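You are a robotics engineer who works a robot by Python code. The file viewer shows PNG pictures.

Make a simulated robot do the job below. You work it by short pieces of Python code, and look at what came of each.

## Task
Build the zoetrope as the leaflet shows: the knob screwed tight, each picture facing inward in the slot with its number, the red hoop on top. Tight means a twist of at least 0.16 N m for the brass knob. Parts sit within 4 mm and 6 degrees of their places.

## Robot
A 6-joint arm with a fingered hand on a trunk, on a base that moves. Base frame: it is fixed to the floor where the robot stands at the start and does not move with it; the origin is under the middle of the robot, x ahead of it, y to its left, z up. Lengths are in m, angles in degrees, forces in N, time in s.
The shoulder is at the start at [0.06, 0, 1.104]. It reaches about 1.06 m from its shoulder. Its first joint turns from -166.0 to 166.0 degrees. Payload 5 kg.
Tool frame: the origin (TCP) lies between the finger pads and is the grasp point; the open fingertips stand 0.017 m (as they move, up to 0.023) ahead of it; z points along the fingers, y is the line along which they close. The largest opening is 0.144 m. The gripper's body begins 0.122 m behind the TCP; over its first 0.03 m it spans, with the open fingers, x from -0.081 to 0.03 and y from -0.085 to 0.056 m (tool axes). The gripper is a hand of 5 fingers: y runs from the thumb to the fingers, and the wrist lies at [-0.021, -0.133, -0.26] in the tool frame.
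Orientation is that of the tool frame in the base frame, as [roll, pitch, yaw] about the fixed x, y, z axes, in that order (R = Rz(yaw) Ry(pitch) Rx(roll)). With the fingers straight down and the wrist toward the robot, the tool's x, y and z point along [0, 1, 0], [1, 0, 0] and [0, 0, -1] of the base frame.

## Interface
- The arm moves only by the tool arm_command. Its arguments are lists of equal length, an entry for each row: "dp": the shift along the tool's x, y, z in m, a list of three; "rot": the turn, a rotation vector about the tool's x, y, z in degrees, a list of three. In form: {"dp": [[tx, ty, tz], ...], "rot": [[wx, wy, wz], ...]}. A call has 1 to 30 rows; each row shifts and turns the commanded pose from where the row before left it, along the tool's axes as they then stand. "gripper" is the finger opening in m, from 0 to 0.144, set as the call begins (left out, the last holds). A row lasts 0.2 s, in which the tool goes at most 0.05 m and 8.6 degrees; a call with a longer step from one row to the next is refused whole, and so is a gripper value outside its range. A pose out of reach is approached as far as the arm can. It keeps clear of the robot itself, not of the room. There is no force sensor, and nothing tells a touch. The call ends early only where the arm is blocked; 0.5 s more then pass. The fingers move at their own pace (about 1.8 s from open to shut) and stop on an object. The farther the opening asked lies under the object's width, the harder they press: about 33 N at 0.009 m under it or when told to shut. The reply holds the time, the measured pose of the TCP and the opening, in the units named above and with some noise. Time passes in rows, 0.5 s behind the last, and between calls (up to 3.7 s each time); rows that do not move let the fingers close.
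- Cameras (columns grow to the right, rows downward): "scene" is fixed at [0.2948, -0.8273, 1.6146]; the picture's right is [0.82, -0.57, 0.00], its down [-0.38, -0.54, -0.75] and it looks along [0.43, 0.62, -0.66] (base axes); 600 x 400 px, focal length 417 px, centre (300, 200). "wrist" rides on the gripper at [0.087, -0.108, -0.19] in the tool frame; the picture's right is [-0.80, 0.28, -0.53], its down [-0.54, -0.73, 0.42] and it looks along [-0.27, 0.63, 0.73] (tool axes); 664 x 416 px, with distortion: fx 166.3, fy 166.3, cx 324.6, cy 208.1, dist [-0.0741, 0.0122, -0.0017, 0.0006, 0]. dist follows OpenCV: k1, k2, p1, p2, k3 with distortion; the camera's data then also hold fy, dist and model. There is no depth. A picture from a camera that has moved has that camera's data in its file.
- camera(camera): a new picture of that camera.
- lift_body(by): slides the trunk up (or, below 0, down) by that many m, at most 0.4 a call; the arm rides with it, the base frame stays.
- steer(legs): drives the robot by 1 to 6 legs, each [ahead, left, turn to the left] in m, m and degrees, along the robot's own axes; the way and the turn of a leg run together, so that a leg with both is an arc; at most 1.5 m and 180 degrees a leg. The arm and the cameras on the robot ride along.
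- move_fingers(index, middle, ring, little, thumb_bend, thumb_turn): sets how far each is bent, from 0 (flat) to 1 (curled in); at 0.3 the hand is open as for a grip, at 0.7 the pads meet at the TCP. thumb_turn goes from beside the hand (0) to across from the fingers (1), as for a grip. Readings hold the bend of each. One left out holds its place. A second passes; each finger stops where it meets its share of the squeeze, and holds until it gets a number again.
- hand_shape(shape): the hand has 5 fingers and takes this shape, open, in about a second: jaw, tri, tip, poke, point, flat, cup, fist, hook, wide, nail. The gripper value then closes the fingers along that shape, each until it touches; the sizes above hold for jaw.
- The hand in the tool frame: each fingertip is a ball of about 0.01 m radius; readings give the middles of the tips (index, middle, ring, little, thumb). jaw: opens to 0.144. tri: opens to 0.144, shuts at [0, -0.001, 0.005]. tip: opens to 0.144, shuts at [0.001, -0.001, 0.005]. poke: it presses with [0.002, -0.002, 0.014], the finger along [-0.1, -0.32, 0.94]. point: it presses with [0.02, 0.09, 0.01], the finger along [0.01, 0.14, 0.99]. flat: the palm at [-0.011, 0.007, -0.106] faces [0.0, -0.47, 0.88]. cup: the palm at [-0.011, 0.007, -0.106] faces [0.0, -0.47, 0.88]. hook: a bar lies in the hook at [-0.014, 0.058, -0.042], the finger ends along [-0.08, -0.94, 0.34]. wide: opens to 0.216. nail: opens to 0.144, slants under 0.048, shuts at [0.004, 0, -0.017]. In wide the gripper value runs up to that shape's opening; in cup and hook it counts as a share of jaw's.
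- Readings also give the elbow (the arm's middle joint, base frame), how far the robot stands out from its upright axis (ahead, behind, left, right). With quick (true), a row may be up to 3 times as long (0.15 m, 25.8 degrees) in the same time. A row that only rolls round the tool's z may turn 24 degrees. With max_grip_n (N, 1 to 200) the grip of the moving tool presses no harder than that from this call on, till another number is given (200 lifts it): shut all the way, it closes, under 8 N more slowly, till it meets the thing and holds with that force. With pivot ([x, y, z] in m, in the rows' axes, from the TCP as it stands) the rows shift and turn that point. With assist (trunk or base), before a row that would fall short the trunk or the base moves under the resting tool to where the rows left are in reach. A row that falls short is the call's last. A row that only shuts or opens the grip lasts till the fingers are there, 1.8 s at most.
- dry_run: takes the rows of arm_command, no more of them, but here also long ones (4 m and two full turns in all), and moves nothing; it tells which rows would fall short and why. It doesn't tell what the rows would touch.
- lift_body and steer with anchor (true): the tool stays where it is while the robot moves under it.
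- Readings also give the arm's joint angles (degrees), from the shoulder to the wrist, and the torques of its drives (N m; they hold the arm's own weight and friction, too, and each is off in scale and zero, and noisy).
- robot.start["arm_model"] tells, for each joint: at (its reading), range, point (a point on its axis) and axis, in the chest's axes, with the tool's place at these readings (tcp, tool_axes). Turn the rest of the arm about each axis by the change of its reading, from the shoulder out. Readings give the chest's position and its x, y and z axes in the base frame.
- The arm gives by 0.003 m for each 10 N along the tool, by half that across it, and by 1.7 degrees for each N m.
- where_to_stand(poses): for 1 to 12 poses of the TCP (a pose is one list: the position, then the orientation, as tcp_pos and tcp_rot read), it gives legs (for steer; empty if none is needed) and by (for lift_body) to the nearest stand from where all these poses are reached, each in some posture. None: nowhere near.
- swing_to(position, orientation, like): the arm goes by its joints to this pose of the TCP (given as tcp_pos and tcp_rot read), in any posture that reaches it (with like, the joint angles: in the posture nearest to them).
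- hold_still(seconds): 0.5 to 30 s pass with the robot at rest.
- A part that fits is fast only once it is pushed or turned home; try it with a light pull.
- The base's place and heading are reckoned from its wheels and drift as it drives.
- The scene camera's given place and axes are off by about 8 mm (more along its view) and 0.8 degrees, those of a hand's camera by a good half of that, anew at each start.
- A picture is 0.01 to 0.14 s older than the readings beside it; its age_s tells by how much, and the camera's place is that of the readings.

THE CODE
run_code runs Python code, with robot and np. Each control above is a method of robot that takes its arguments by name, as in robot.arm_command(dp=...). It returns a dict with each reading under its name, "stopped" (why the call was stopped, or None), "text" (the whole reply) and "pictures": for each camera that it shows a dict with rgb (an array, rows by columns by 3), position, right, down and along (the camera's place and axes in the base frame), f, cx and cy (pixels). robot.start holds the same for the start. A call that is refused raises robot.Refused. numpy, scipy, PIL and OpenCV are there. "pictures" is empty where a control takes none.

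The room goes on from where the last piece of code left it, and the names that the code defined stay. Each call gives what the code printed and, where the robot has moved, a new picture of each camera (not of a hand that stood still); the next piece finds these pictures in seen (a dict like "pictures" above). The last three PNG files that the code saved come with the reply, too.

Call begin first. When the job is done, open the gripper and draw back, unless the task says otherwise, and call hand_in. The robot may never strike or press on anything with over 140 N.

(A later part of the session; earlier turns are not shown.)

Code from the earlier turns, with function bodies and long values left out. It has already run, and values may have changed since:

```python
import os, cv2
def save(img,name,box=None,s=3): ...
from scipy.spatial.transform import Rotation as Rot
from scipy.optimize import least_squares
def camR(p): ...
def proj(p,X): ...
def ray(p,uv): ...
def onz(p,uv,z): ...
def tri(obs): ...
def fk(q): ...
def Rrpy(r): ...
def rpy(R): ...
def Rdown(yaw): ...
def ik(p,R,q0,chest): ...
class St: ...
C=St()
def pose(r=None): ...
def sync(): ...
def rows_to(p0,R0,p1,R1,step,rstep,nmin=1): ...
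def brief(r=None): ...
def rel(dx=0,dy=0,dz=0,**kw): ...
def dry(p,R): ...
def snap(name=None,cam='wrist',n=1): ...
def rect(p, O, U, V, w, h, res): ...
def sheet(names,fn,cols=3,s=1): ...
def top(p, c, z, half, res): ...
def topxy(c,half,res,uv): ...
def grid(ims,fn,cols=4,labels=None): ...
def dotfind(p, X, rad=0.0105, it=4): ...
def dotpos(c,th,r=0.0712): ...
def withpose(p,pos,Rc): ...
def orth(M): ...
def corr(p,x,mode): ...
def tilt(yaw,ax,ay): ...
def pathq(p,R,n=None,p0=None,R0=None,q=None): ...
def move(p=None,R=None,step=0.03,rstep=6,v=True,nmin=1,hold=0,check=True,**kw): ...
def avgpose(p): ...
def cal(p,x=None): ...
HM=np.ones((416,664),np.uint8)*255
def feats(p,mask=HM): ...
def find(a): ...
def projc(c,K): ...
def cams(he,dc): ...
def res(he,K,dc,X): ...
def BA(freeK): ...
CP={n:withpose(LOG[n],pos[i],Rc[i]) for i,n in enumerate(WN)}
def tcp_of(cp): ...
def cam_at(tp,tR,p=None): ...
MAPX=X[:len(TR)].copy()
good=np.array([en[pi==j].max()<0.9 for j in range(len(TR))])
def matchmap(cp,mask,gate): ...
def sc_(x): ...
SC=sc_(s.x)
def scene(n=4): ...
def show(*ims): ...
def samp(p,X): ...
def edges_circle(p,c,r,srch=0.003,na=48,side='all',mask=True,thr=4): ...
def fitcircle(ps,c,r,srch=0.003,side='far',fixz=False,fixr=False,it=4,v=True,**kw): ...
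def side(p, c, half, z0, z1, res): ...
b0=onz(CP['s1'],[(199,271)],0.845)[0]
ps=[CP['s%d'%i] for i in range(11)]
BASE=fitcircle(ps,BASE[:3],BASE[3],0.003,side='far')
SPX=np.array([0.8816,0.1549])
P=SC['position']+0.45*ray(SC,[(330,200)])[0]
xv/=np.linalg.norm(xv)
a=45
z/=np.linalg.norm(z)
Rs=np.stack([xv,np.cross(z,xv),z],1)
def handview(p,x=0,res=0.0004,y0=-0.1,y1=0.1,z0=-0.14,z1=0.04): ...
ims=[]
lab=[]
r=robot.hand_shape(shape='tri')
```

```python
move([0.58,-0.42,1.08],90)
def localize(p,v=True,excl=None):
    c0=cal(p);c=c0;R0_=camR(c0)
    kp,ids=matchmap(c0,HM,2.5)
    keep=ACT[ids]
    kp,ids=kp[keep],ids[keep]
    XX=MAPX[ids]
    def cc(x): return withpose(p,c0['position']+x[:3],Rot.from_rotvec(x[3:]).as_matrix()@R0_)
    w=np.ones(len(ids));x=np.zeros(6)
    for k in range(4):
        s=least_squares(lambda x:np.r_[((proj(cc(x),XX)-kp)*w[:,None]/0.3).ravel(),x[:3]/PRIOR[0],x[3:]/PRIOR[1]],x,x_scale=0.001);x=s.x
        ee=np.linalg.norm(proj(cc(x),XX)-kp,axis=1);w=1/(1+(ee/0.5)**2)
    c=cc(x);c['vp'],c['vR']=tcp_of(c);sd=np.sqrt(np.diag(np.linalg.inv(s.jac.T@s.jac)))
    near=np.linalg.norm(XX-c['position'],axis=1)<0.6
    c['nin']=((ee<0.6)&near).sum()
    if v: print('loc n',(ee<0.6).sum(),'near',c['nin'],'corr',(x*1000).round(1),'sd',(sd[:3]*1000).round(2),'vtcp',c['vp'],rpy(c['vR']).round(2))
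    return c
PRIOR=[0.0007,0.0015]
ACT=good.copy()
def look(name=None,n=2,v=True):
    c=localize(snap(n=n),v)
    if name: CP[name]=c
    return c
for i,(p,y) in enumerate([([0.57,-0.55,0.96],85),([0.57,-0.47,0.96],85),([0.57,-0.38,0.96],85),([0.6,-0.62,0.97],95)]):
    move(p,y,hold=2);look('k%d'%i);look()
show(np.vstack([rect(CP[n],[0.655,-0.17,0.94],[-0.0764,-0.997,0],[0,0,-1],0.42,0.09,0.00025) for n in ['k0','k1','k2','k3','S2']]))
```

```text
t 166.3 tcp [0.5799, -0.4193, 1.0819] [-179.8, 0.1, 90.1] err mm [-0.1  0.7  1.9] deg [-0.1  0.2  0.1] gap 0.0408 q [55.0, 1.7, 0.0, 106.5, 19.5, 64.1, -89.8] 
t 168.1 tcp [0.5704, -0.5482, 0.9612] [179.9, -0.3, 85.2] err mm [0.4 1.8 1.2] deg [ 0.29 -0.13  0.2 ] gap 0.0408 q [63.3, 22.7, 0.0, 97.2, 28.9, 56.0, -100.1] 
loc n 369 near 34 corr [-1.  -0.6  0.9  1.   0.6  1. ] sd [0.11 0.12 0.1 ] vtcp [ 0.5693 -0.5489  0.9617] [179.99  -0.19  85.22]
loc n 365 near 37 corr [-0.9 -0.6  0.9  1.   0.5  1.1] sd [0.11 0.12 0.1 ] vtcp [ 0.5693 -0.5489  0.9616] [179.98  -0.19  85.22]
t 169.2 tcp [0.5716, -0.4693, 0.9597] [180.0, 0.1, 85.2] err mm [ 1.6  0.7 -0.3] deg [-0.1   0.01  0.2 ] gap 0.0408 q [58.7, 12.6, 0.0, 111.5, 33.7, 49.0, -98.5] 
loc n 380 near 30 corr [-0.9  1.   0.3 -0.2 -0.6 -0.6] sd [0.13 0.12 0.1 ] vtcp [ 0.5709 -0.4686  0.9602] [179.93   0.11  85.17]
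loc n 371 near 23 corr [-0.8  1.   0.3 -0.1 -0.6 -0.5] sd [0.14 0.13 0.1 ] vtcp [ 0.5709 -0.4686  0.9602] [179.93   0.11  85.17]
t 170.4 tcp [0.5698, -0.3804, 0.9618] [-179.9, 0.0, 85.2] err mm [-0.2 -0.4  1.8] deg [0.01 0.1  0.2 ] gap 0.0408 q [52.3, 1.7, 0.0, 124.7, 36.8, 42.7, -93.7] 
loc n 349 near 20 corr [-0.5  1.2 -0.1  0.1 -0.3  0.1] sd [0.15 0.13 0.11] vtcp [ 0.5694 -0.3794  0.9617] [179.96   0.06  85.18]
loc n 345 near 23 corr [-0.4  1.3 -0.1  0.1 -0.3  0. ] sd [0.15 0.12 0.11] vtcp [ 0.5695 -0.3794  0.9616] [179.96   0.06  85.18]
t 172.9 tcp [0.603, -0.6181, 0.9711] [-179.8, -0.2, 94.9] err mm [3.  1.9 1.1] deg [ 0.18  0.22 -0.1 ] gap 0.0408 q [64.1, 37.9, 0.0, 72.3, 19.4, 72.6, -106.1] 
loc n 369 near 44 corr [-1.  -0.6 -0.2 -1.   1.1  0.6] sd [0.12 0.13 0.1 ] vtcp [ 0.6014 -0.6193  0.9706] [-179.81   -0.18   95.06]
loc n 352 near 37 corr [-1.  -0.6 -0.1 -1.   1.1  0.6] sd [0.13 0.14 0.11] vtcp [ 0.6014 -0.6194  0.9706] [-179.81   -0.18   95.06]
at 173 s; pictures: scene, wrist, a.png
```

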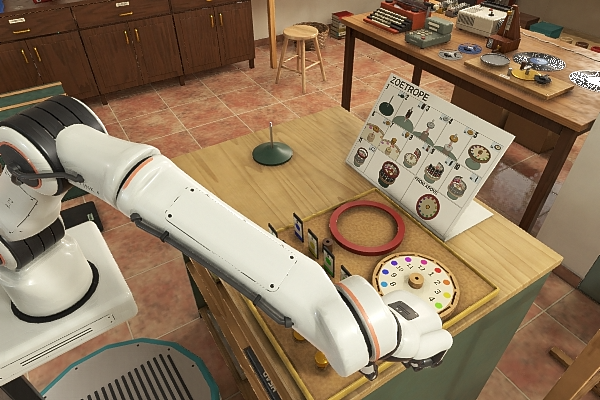

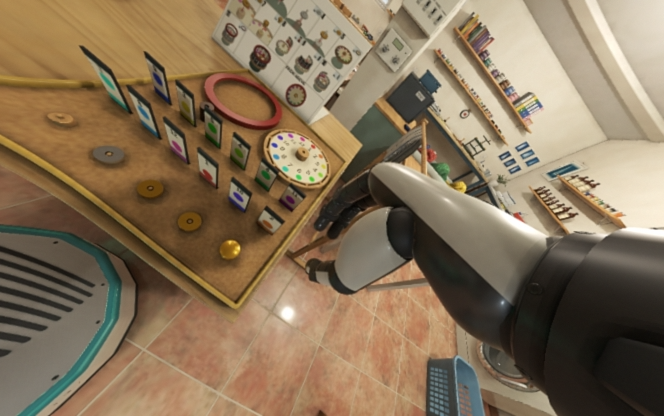

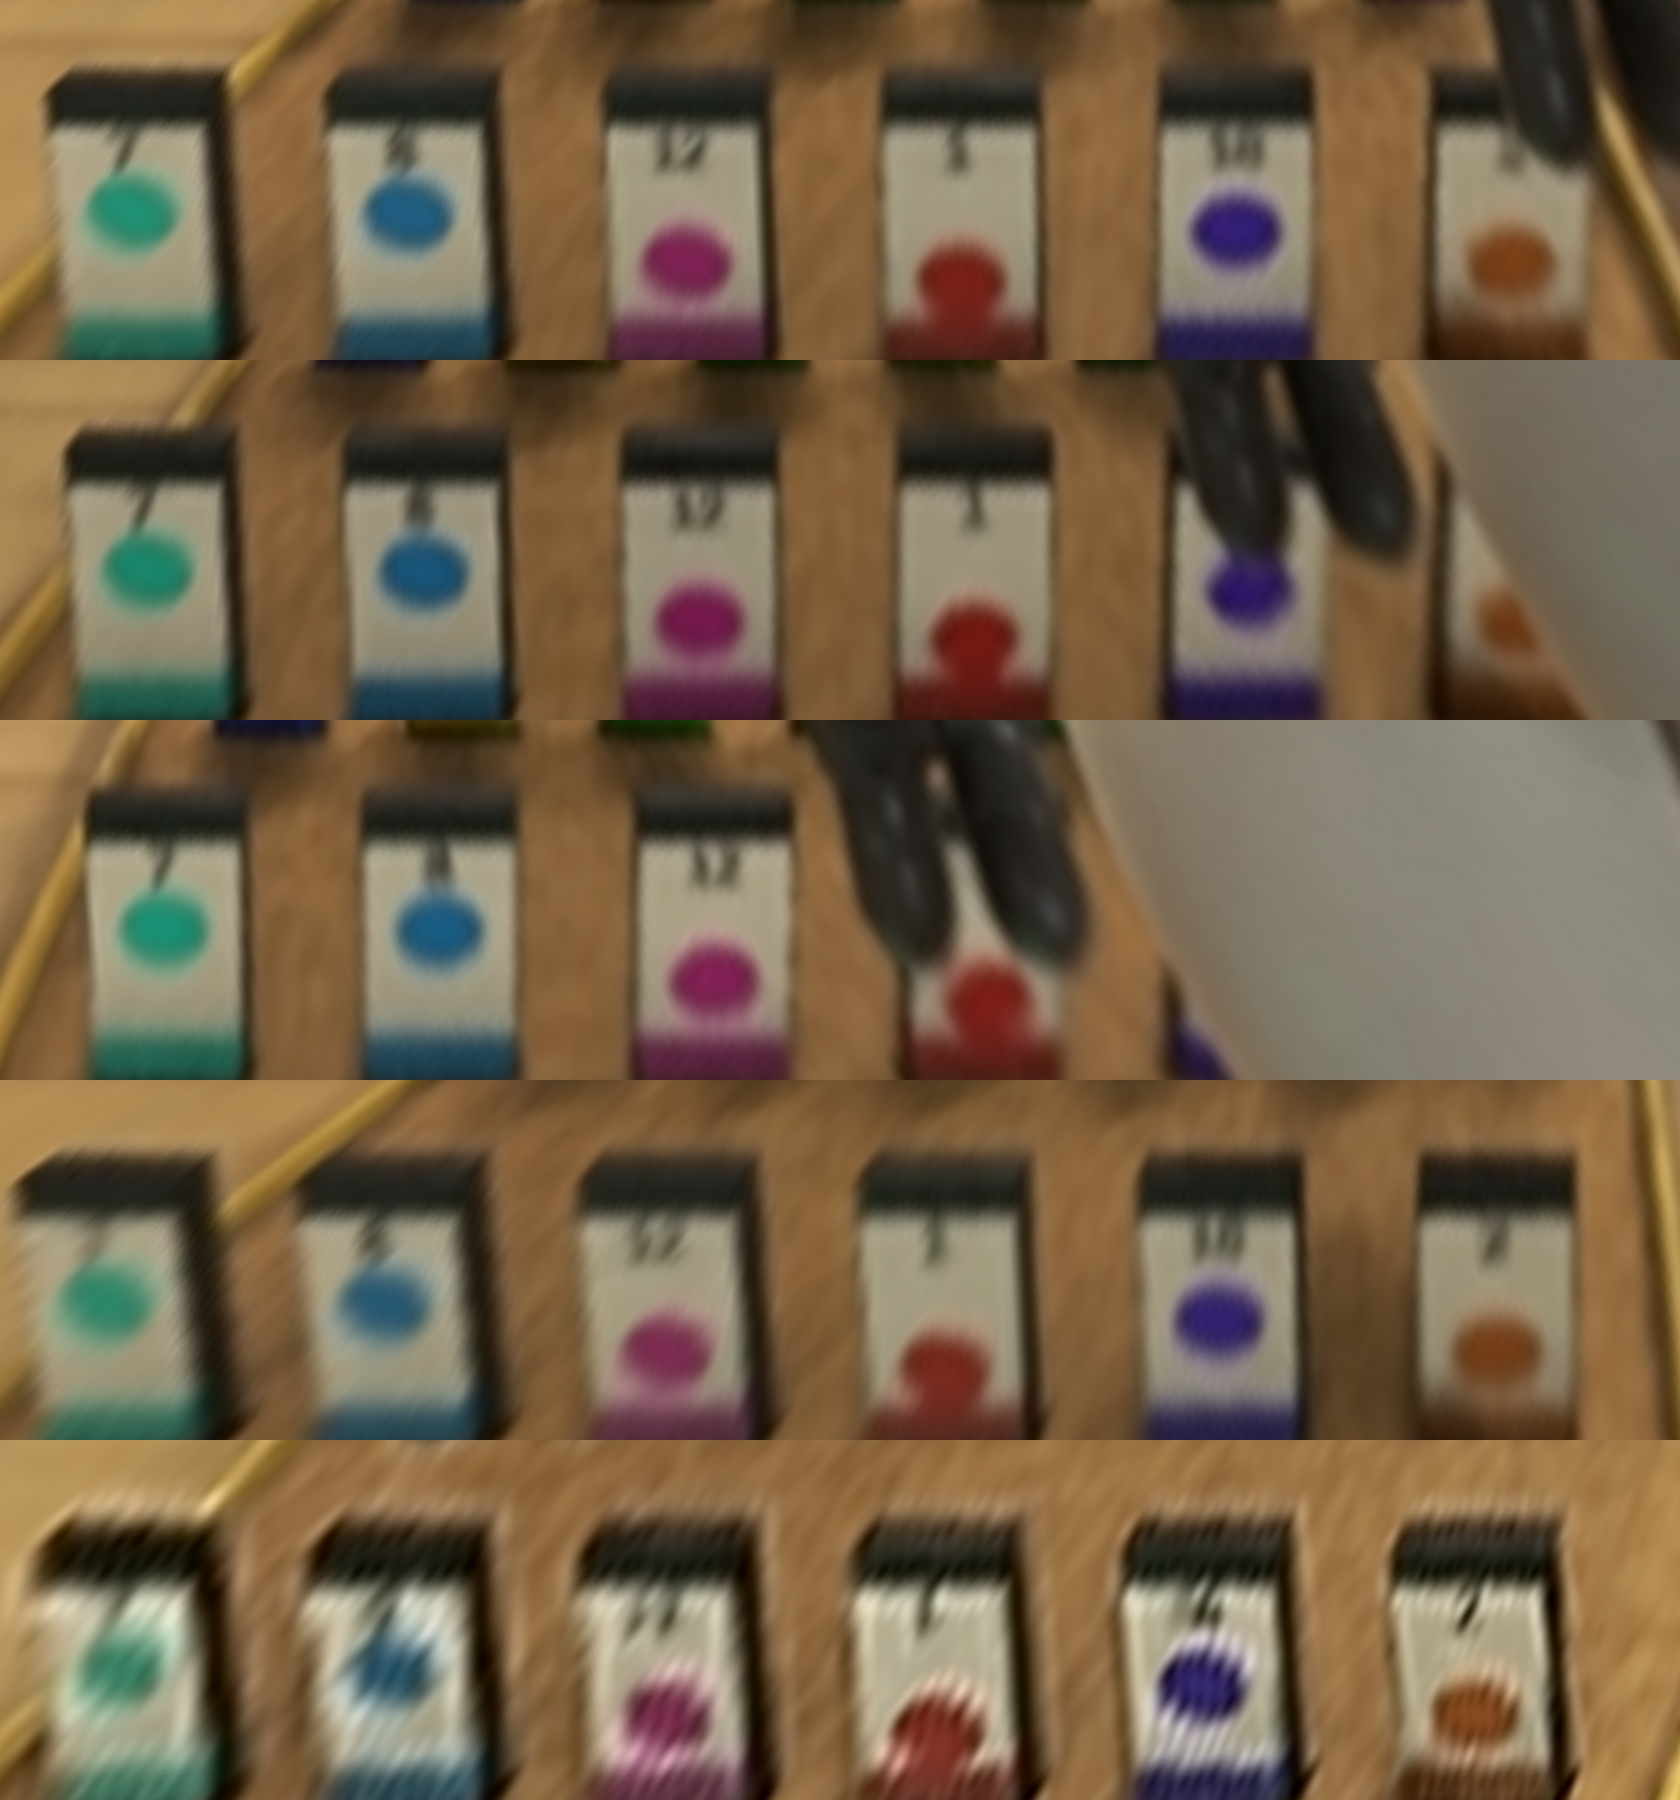

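```python
def crop(p,X,half=40,s=8):
    u,v=np.round(proj(p,X)[0]).astype(int);im=cv2.copyMakeBorder(p['rgb'],200,200,200,200,0)
    return cv2.resize(im[v-half+200:v+half+200,u-half+200:u+half+200],None,fx=s,fy=s,interpolation=cv2.INTER_CUBIC)
show(np.vstack([rect(CP[n],[0.74,-0.17,0.925],[0,-1,0],[-1,0,0],0.42,0.13,0.0003) for n in ['k0','d3','t0','t3']]),
 np.vstack([rect(CP[n],[0.72,-0.17,0.94],[-0.0764,-0.997,0],[0,0,-1],0.42,0.09,0.00025) for n in ['k0','k1','k2','k3','S2']]))
r=robot.hold_still(seconds=0.5)
```

```text
at 173 s; pictures: scene, wrist, a.png, b.png
```

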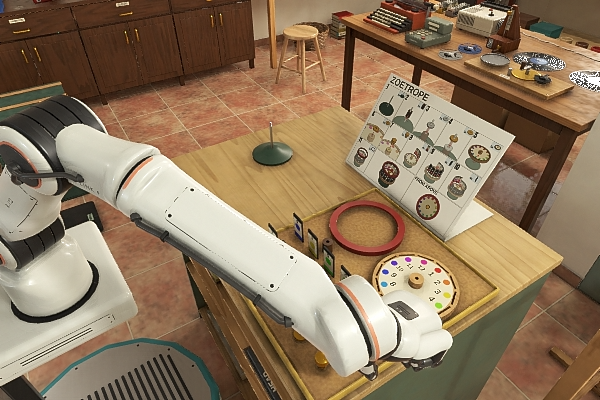

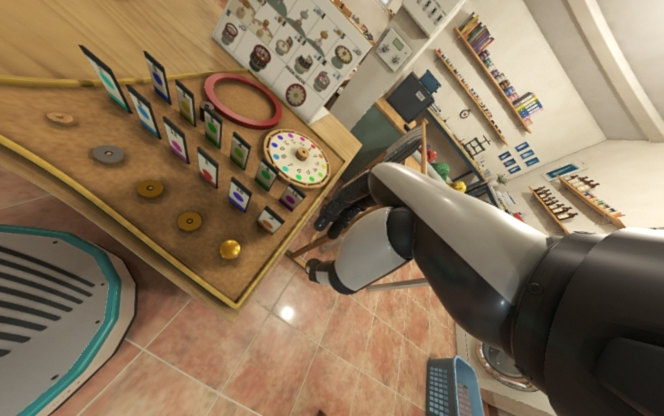

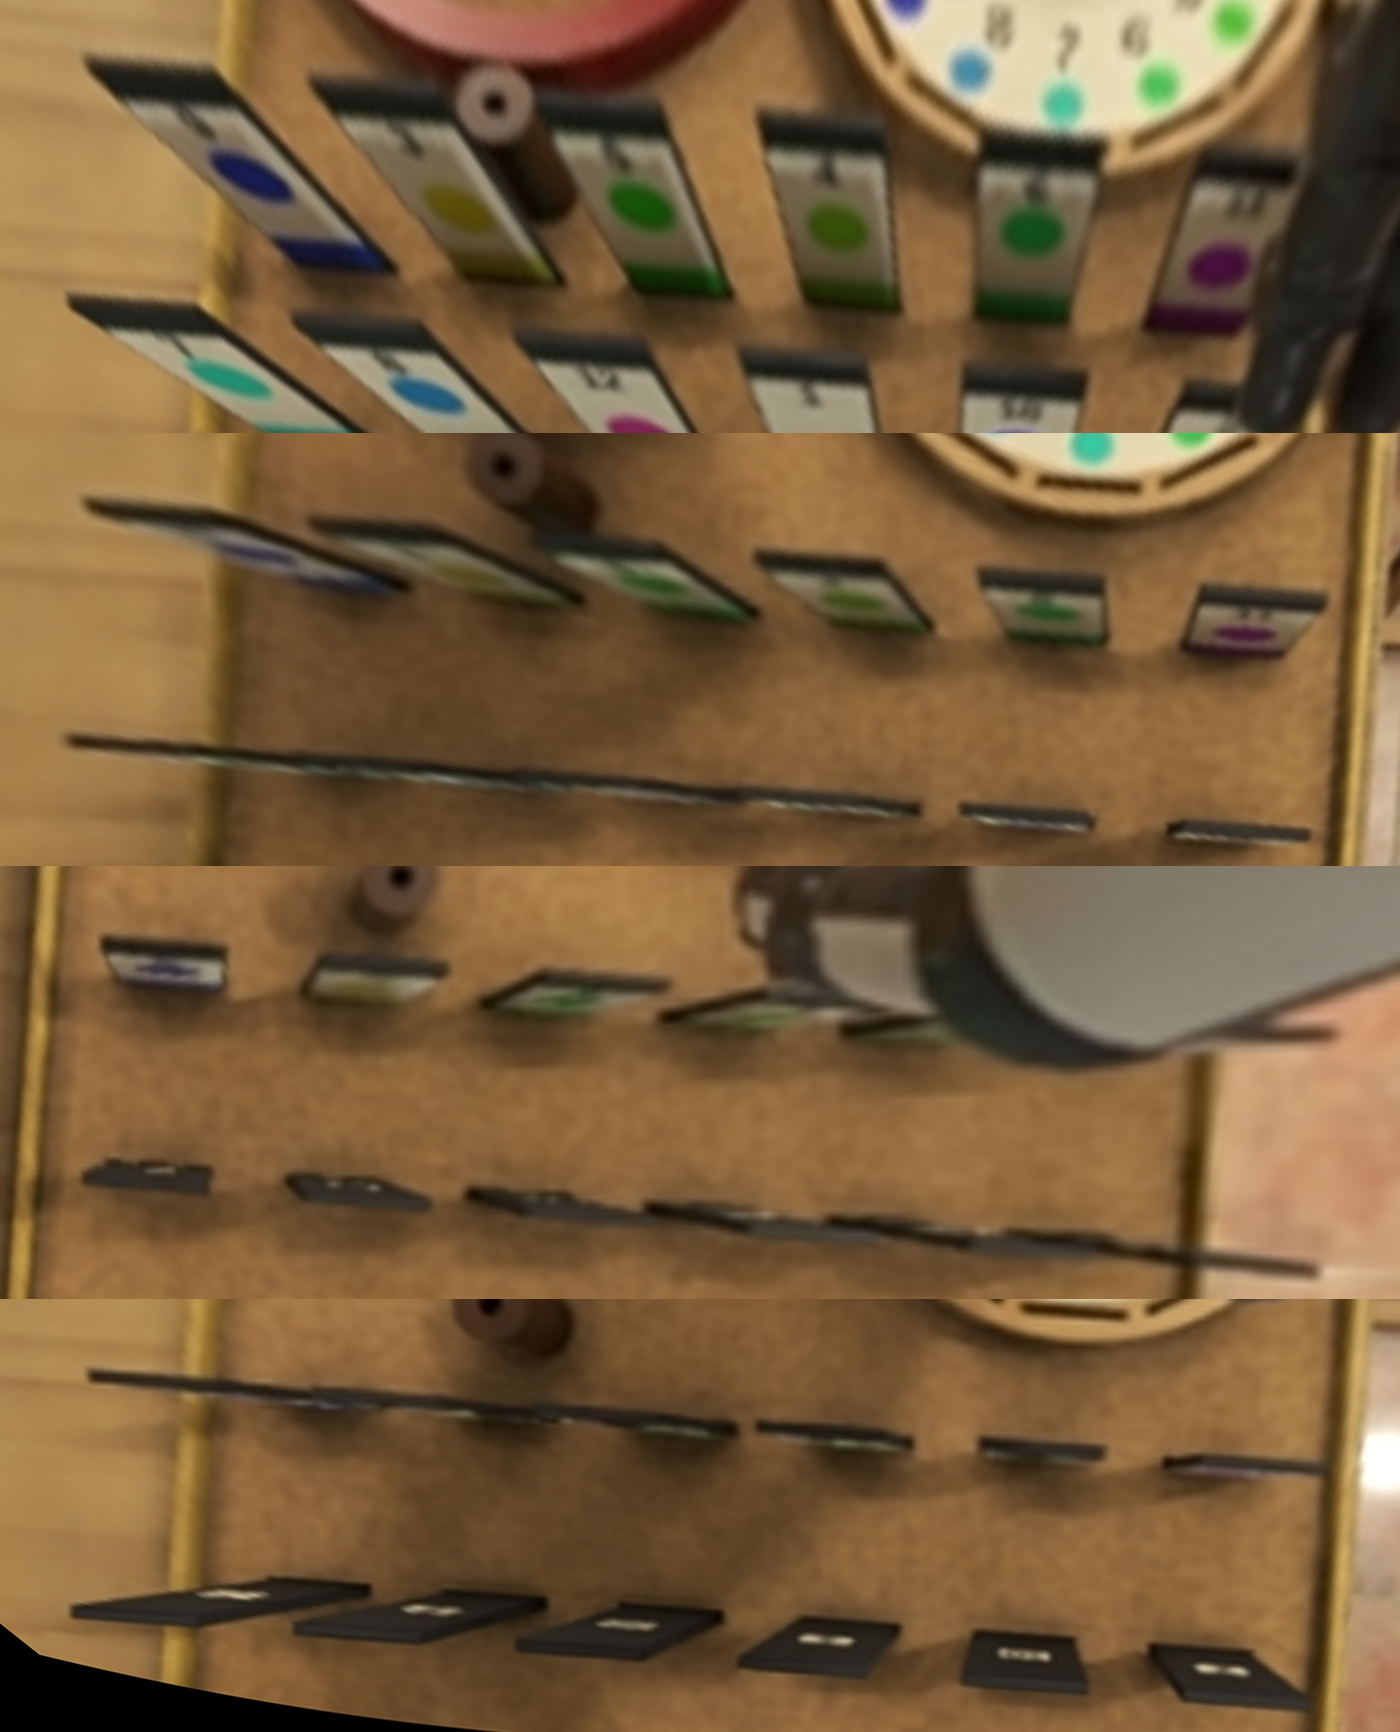

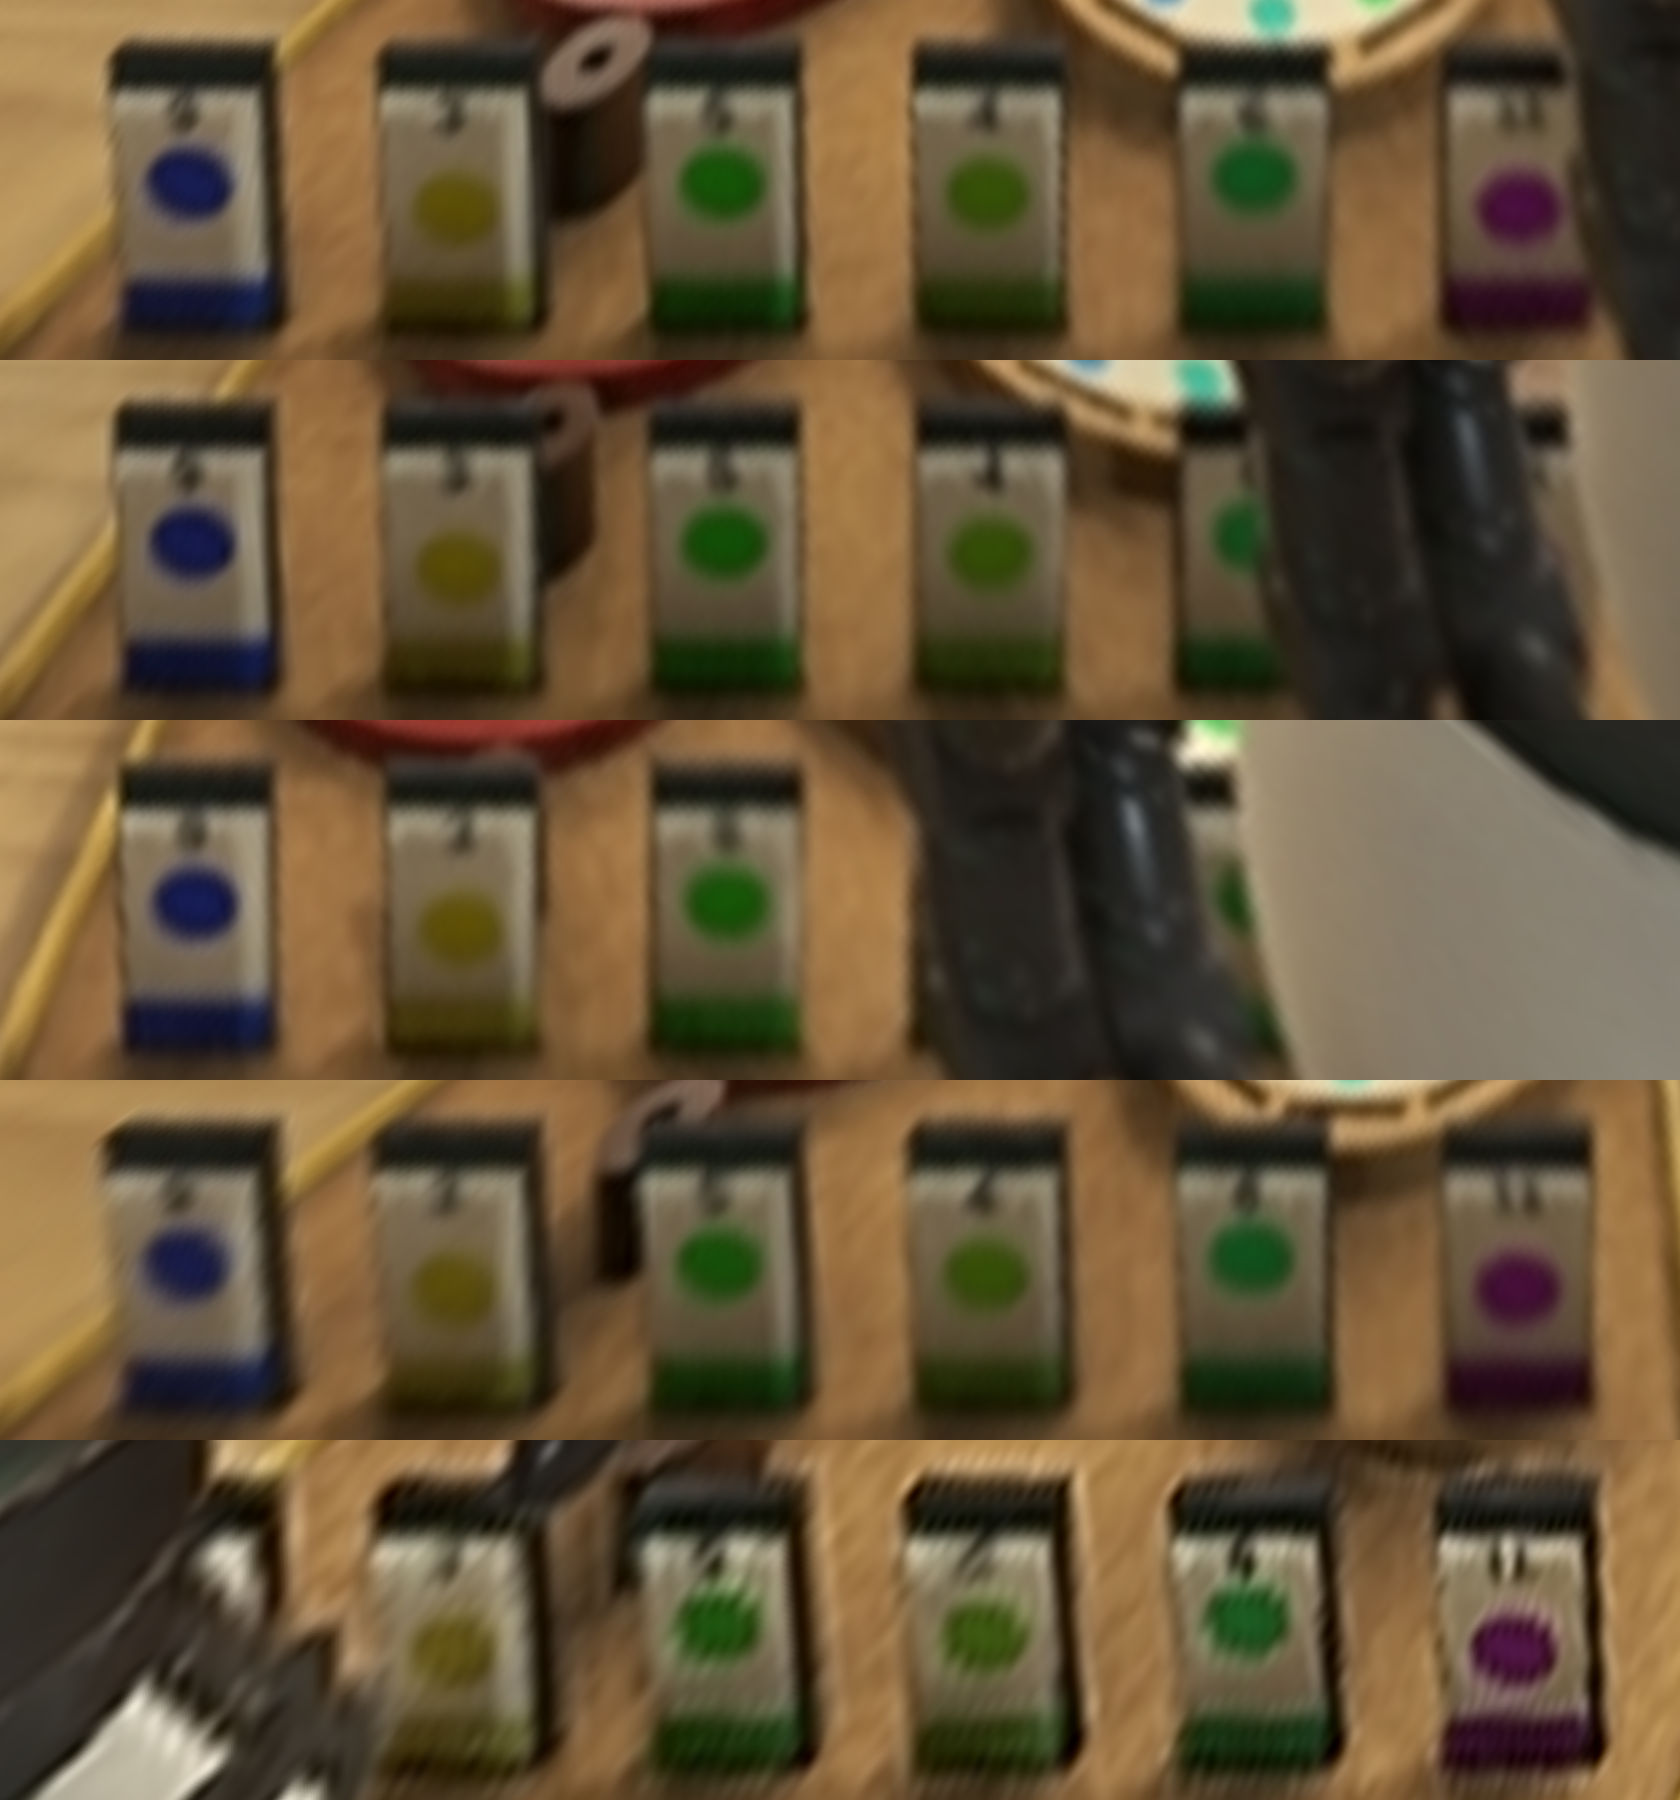

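```python
move([0.62,-0.45,1.0],100)
SP=np.array([0.7471,-0.2967,0.8895])
Rg=Rdown(172)
tgt=SP+Rg@np.array([0,-0.0014,0])+[0,0,-0.005]
print(pathq(tgt+[0,0,0.1],Rg)[-1],pathq(tgt,Rg)[-1])
move(tgt+[0,0,0.1],Rg)
move(tgt+[0,0,0.03],hold=2)
def servo(p,R=None,tol=0.00025,it=4,v=True,rot=True):
    R=C.R if R is None else R
    for k in range(it+1):
        c=look(v=False);e=np.array(p)-c['vp'];er=Rot.from_matrix(R@c['vR'].T).as_rotvec()
        if v: print('  servo err mm',(e*1000).round(2),'deg',np.degrees(er).round(2),'near',c['nin'],'cmd-vis',((C.p-c['vp'])*1000).round(1))
        if (np.abs(e[:2]).max()<tol and abs(e[2])<2*tol and (not rot or np.degrees(np.abs(er).max())<0.3)) or k==it: return c
        assert np.linalg.norm(e)<0.008
        move(C.p+e,Rot.from_rotvec(er*(1 if rot and np.degrees(np.abs(er).max())>0.15 else 0)).as_matrix()@C.R,v=False,hold=2)
c=servo(tgt+[0,0,0.03],Rg)
def draw(p,X,half=40,s=8,polys=(),pts=()):
    u,v=np.round(proj(p,X)[0]).astype(int);im=crop(p,X,half,s)
    def m(P): return ((proj(p,P)-[u-half,v-half]+0.5)*s-0.5)
    for P,col in polys: cv2.polylines(im,[(m(P)*16).round().astype(np.int32)],False,col,1,cv2.LINE_AA,4)
    for P,col in pts:
        for q in m(P): cv2.circle(im,tuple((q*16).round().astype(int).tolist()),24,col,-1,cv2.LINE_AA,4)
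    return im
def circ(c,r,R=np.eye(3),n=48):
    a=np.linspace(0,2*np.pi,n+1);return np.array(c[:3])+np.stack([r*np.cos(a),r*np.sin(a),0*a],1)@R.T
def ball(p,c,r=0.01):
    d=c-p['position'];d/=np.linalg.norm(d);u=np.cross(d,[0,0,1.]);u/=np.linalg.norm(u);return circ(c,r,np.stack([u,np.cross(d,u),d],1))
def tipsw(c): return c['vp']+c['tips']@c['vR'].T
def both(c,X,polys=(),pts=(),half=40,tips=(0,1,4),sh=25):
    s=scene(3);T=tipsw(c)
    a=draw(c,X,half,720//(2*half),list(polys)+[(ball(c,T[i]),(0,255,255)) for i in tips],pts)
    b=draw(s,X,sh,720//(2*sh),list(polys)+[(ball(s,T[i]),(0,255,255)) for i in tips],pts)
    h=min(a.shape[0],b.shape[0]);C.s=s
    return np.hstack([a[:h],b[:h]])
show(both(c,SP+[0,0,0.01],[(circ(SP,0.013),(0,255,0))]))
```

```text
t 175.1 tcp [0.6186, -0.4512, 1.0019] [-179.6, 0.3, 100.0] err mm [-1.4 -1.2  1.9] deg [-0.36  0.34 -0.  ] gap 0.0408 q [54.3, 15.9, 0.0, 100.4, 24.7, 62.8, -103.8] 
[  32.9659   41.3472    0.       64.9842   -2.9852  111.087  -155.6071    0.    ] [  32.9601   46.7822    0.       70.2789    3.2296   98.7036 -155.6287    0.    ]
t 178.0 tcp [0.7475, -0.2992, 0.9828] [-179.8, -0.2, 172.2] err mm [ 0.6 -1.1 -1.7] deg [-0.17  0.23  0.2 ] gap 0.0408 q [32.9, 41.4, 0.0, 64.6, -3.6, 111.5, -155.6] 
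t 179.1 tcp [0.7468, -0.299, 0.9141] [-180.0, -0.3, 172.0] err mm [-0.1 -0.9 -0.4] deg [0.04 0.3  0.  ] gap 0.0408 q [32.9, 44.7, 0.0, 69.0, 1.1, 102.4, -155.3] 
  servo err mm [ 0.39 -0.24  0.37] deg [ 0.05 -0.31  0.  ] near 44 cmd-vis [ 0.4 -0.2  0.4]
  servo err mm [ 0.22 -0.22  0.19] deg [-0.04  0.39  0.01] near 44 cmd-vis [ 0.6 -0.5  0.6]
  servo err mm [0.31 0.04 0.03] deg [-0.02 -0.1   0.01] near 45 cmd-vis [ 0.9 -0.4  0.6]
  servo err mm [-0.46 -0.74  0.33] deg [-0.01 -0.11  0.01] near 41 cmd-vis [ 0.5 -1.2  0.9]
  servo err mm [-0.78 -0.63 -0.82] deg [-0.04 -0.11  0.01] near 41 cmd-vis [-0.3 -1.8  0.1]
at 182 s; pictures: scene, wrist, a.png
```

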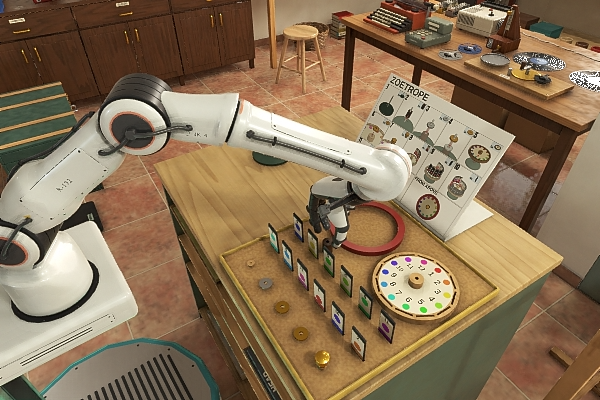

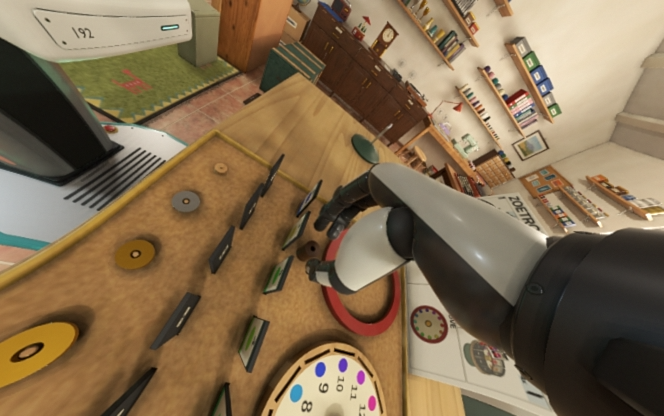

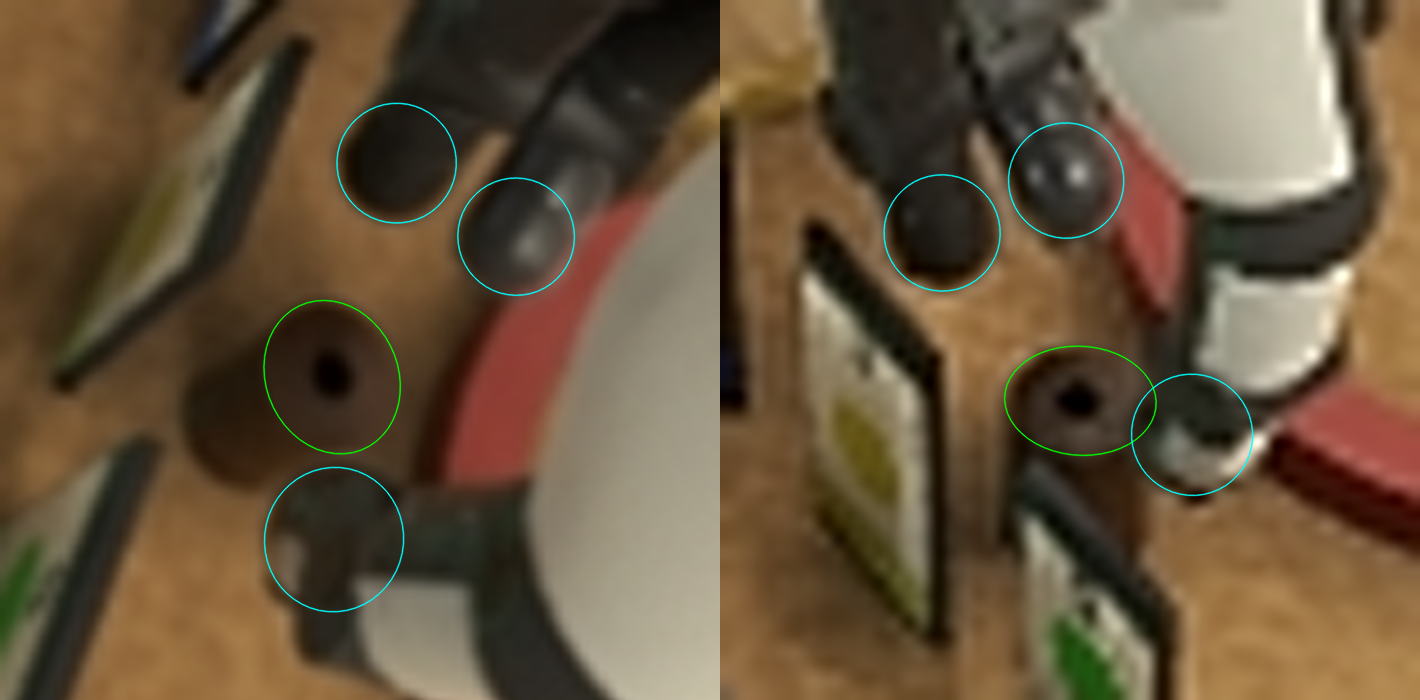

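```python
move(tgt,Rg,step=0.008,hold=3)
c=look()
print((c['vp']-tgt)*1000)
im1=both(c,SP,[(circ(SP,0.013),(0,255,0))])
move(gripper=0.0,max_grip_n=8,hold=8)
print(C.last['fingertips'],C.last['bend'])
c=look('g_sp');print(tipsw(c)[[0,1,4]]-SP)
show(np.vstack([im1,both(c,SP,[(circ(SP,0.013),(0,255,0))])]))
```

```text
t 183.4 tcp [0.7479, -0.2976, 0.8852] [180.0, -0.1, 172.1] err mm [1.  0.5 0.7] deg [0.01 0.1  0.1 ] gap 0.0408 q [32.9, 46.5, 0.0, 70.3, 3.1, 98.9, -155.5] 
loc n 77 near 35 corr [-1.   0.2  0.3 -0.  -1.3 -1.2] sd [0.15 0.15 0.16] vtcp [ 0.7466 -0.2973  0.8849] [179.97  -0.13 171.98]
[-0.3397  0.7561  0.362 ]
t 186.6 tcp [0.748, -0.2974, 0.885] [180.0, -0.1, 172.1] err mm [1.1 0.7 0.5] deg [0.01 0.1  0.1 ] gap 0.0151 q [32.9, 46.5, 0.0, 70.3, 3.1, 98.9, -155.5] 
[[0.0129, 0.0151, 0.0058], [-0.0125, 0.016, 0.0051], [-0.0363, -0.0062, -0.0927], [-0.0526, -0.0079, -0.0996], [0.0, -0.0214, 0.0045]] [0.67, 0.67, 1.0, 1.0, 0.65, 1.0]
loc n 73 near 32 corr [-0.9  0.3 -0.   0.1 -1.1 -0.9] sd [0.16 0.16 0.17] vtcp [ 0.7468 -0.297   0.8843] [179.99  -0.12 171.99]
[[-0.011   0.0164 -0.0109]
 [ 0.0142  0.0138 -0.0103]
 [-0.0033 -0.0215 -0.0097]]
at 187 s; pictures: scene, wrist, a.png
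```

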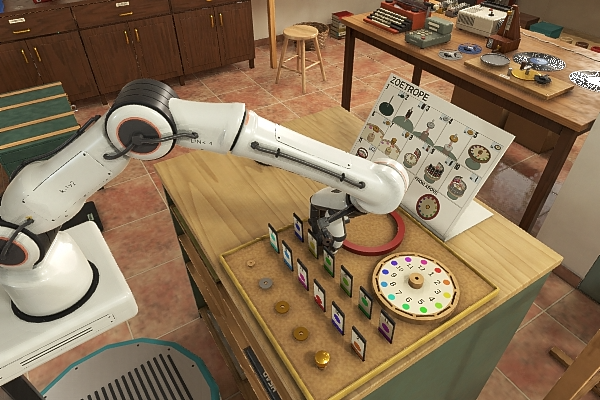

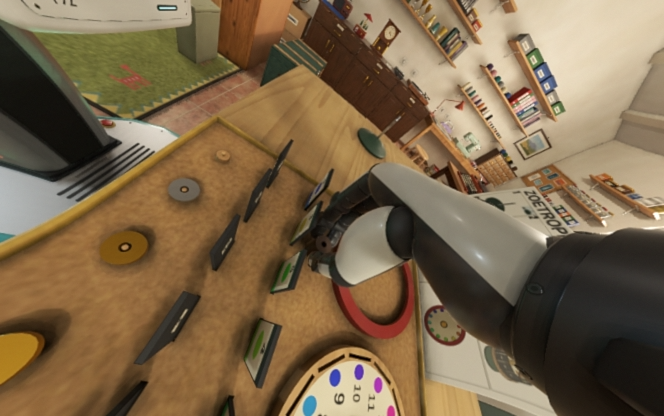

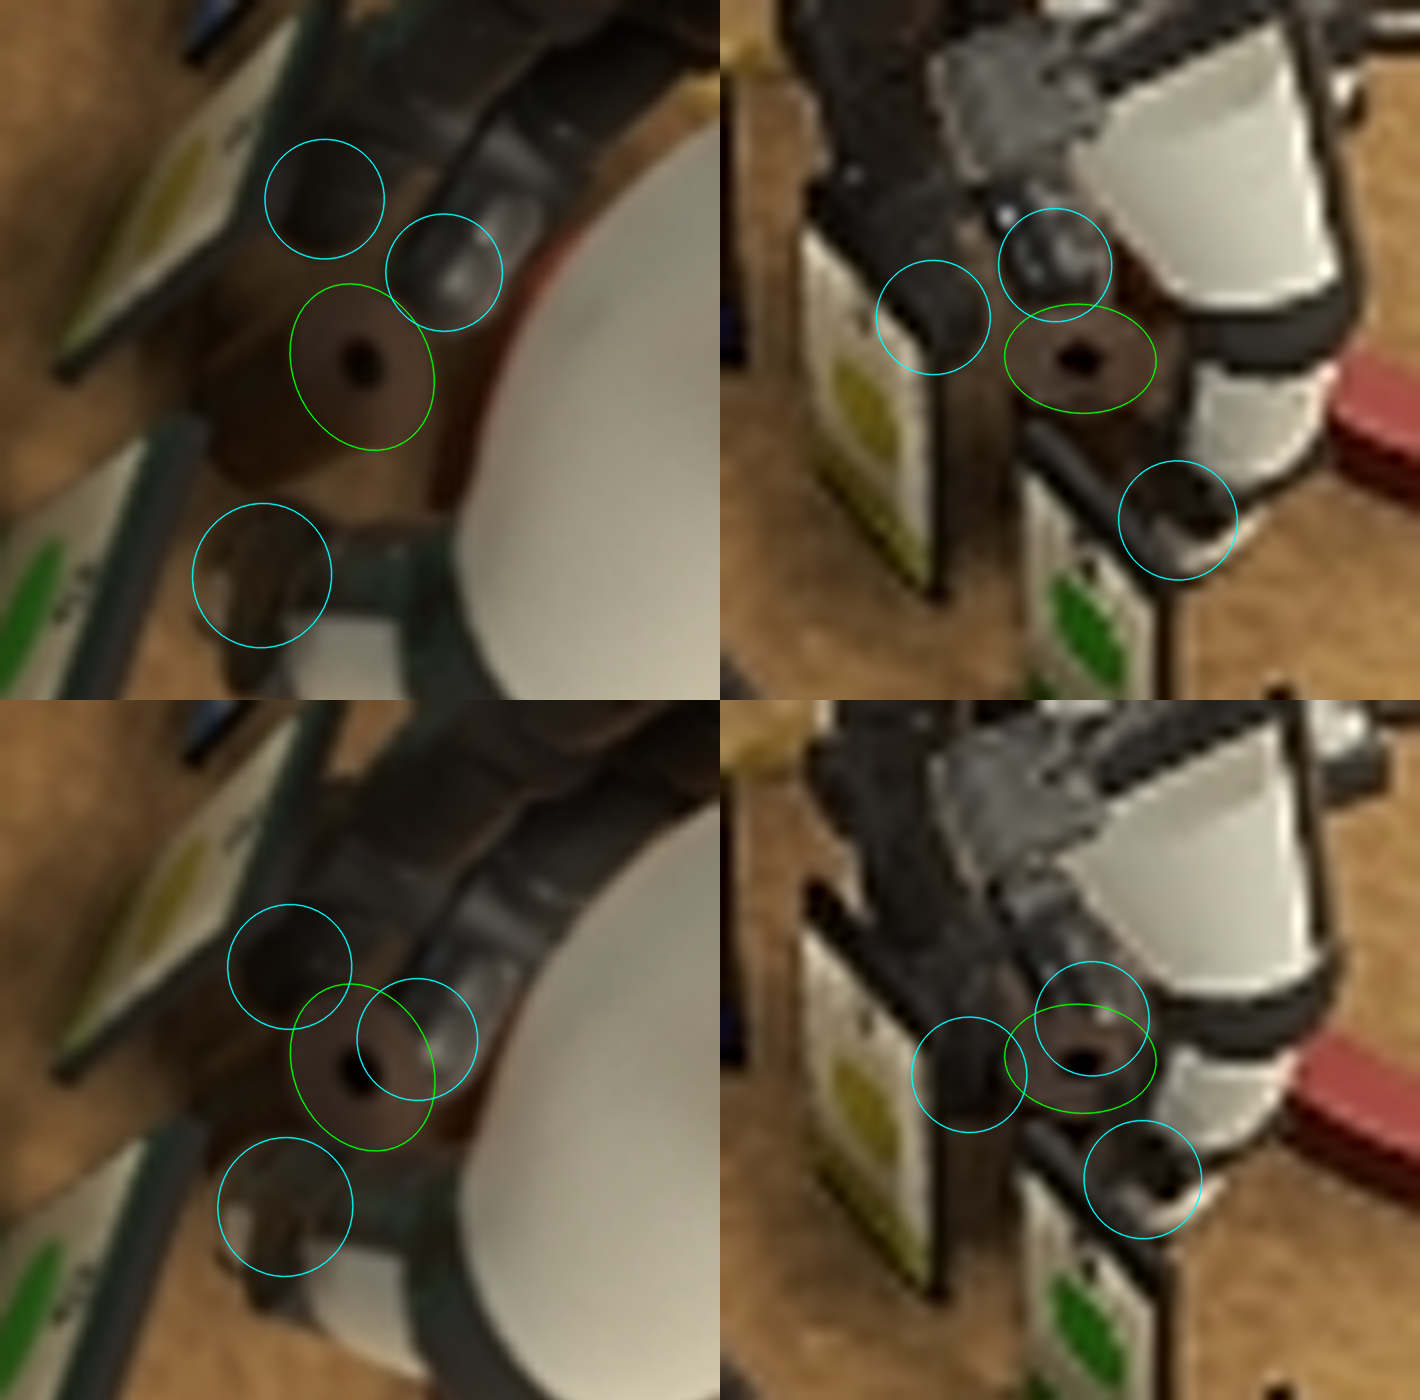

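```python
cg=CP['g_sp']
h=fitcircle([cg],SP,0.0038,0.003,side='all',fixz=True,na=24,mask=False,thr=2)
inh=cg['vR'].T@(h[:3]-cg['vp']);print('in hand',inh)
rel(dz=0.02,step=0.004);rel(dz=0.10,step=0.02)
print(C.last['fingertips'])
move([0.80,0.0,1.03],100)
move([SPX[0]-0.0,SPX[1]-0.04,1.01],90,hold=2)
c=look('h_sp');print(C.last['fingertips'])
Xt=c['vp']+c['vR']@inh
h=fitcircle([c],Xt,0.0038,0.003,side='all',fixz=True,na=24,mask=False,thr=2);print('in hand',c['vR'].T@(h[:3]-c['vp']))
show(both(c,Xt-[0,0,0.015],[(circ(Xt,0.013),(0,255,0)),(circ(Xt-[0,0,0.0335],0.013),(255,255,0))],half=30,sh=18))
```

```text
circle [ 0.7466 -0.2979  0.8895  0.0037] n 26 med px 0.15
in hand [ 0.0001 -0.0009 -0.0052]
t 188.0 tcp [0.7488, -0.2981, 0.9041] [180.0, -0.1, 172.1] err mm [ 1.9 -0.  -0.4] deg [0.01 0.1  0.1 ] gap 0.015 q [32.9, 45.3, 0.0, 69.5, 1.9, 101.2, -155.4] 
t 189.6 tcp [0.7479, -0.297, 1.0032] [180.0, -0.1, 172.1] err mm [ 1.   1.1 -1.3] deg [0.01 0.1  0.1 ] gap 0.015 q [32.8, 40.5, 0.0, 63.3, -4.5, 114.0, -155.6] 
[[0.0129, 0.0151, 0.0058], [-0.0125, 0.016, 0.0051], [-0.0363, -0.0062, -0.0927], [-0.0526, -0.0079, -0.0996], [0.0, -0.0214, 0.0045]]
t 193.2 tcp [0.7997, 0.0004, 1.0293] [179.7, -0.1, 100.1] err mm [-0.3  0.4 -0.7] deg [ 0.15 -0.28  0.1 ] gap 0.0156 q [-2.9, 8.8, 0.0, 105.9, 0.9, 33.1, -22.4] 
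t 194.9 tcp [0.8813, 0.1156, 1.01] [179.9, -0.1, 90.1] err mm [-0.3  0.7  0. ] deg [ 0.1 -0.1  0.1] gap 0.0156 q [-16.3, 24.9, 0.0, 86.7, -27.7, 38.9, 17.9] 
loc n 323 near 38 corr [ 0.   0.1 -0.4  0.2 -0.7  0.8] sd [0.11 0.12 0.17] vtcp [0.8814 0.1161 1.0101] [179.85   0.    90.15]
[[0.0125, 0.0162, 0.0059], [-0.0125, 0.016, 0.0051], [-0.0363, -0.0062, -0.0927], [-0.0526, -0.0079, -0.0996], [0.0002, -0.0211, 0.0044]]
circle [0.8807 0.1163 1.0153 0.0038] n 26 med px 0.2
in hand [ 0.0001 -0.0007 -0.0052]
at 195 s; pictures: scene, wrist, a.png
```

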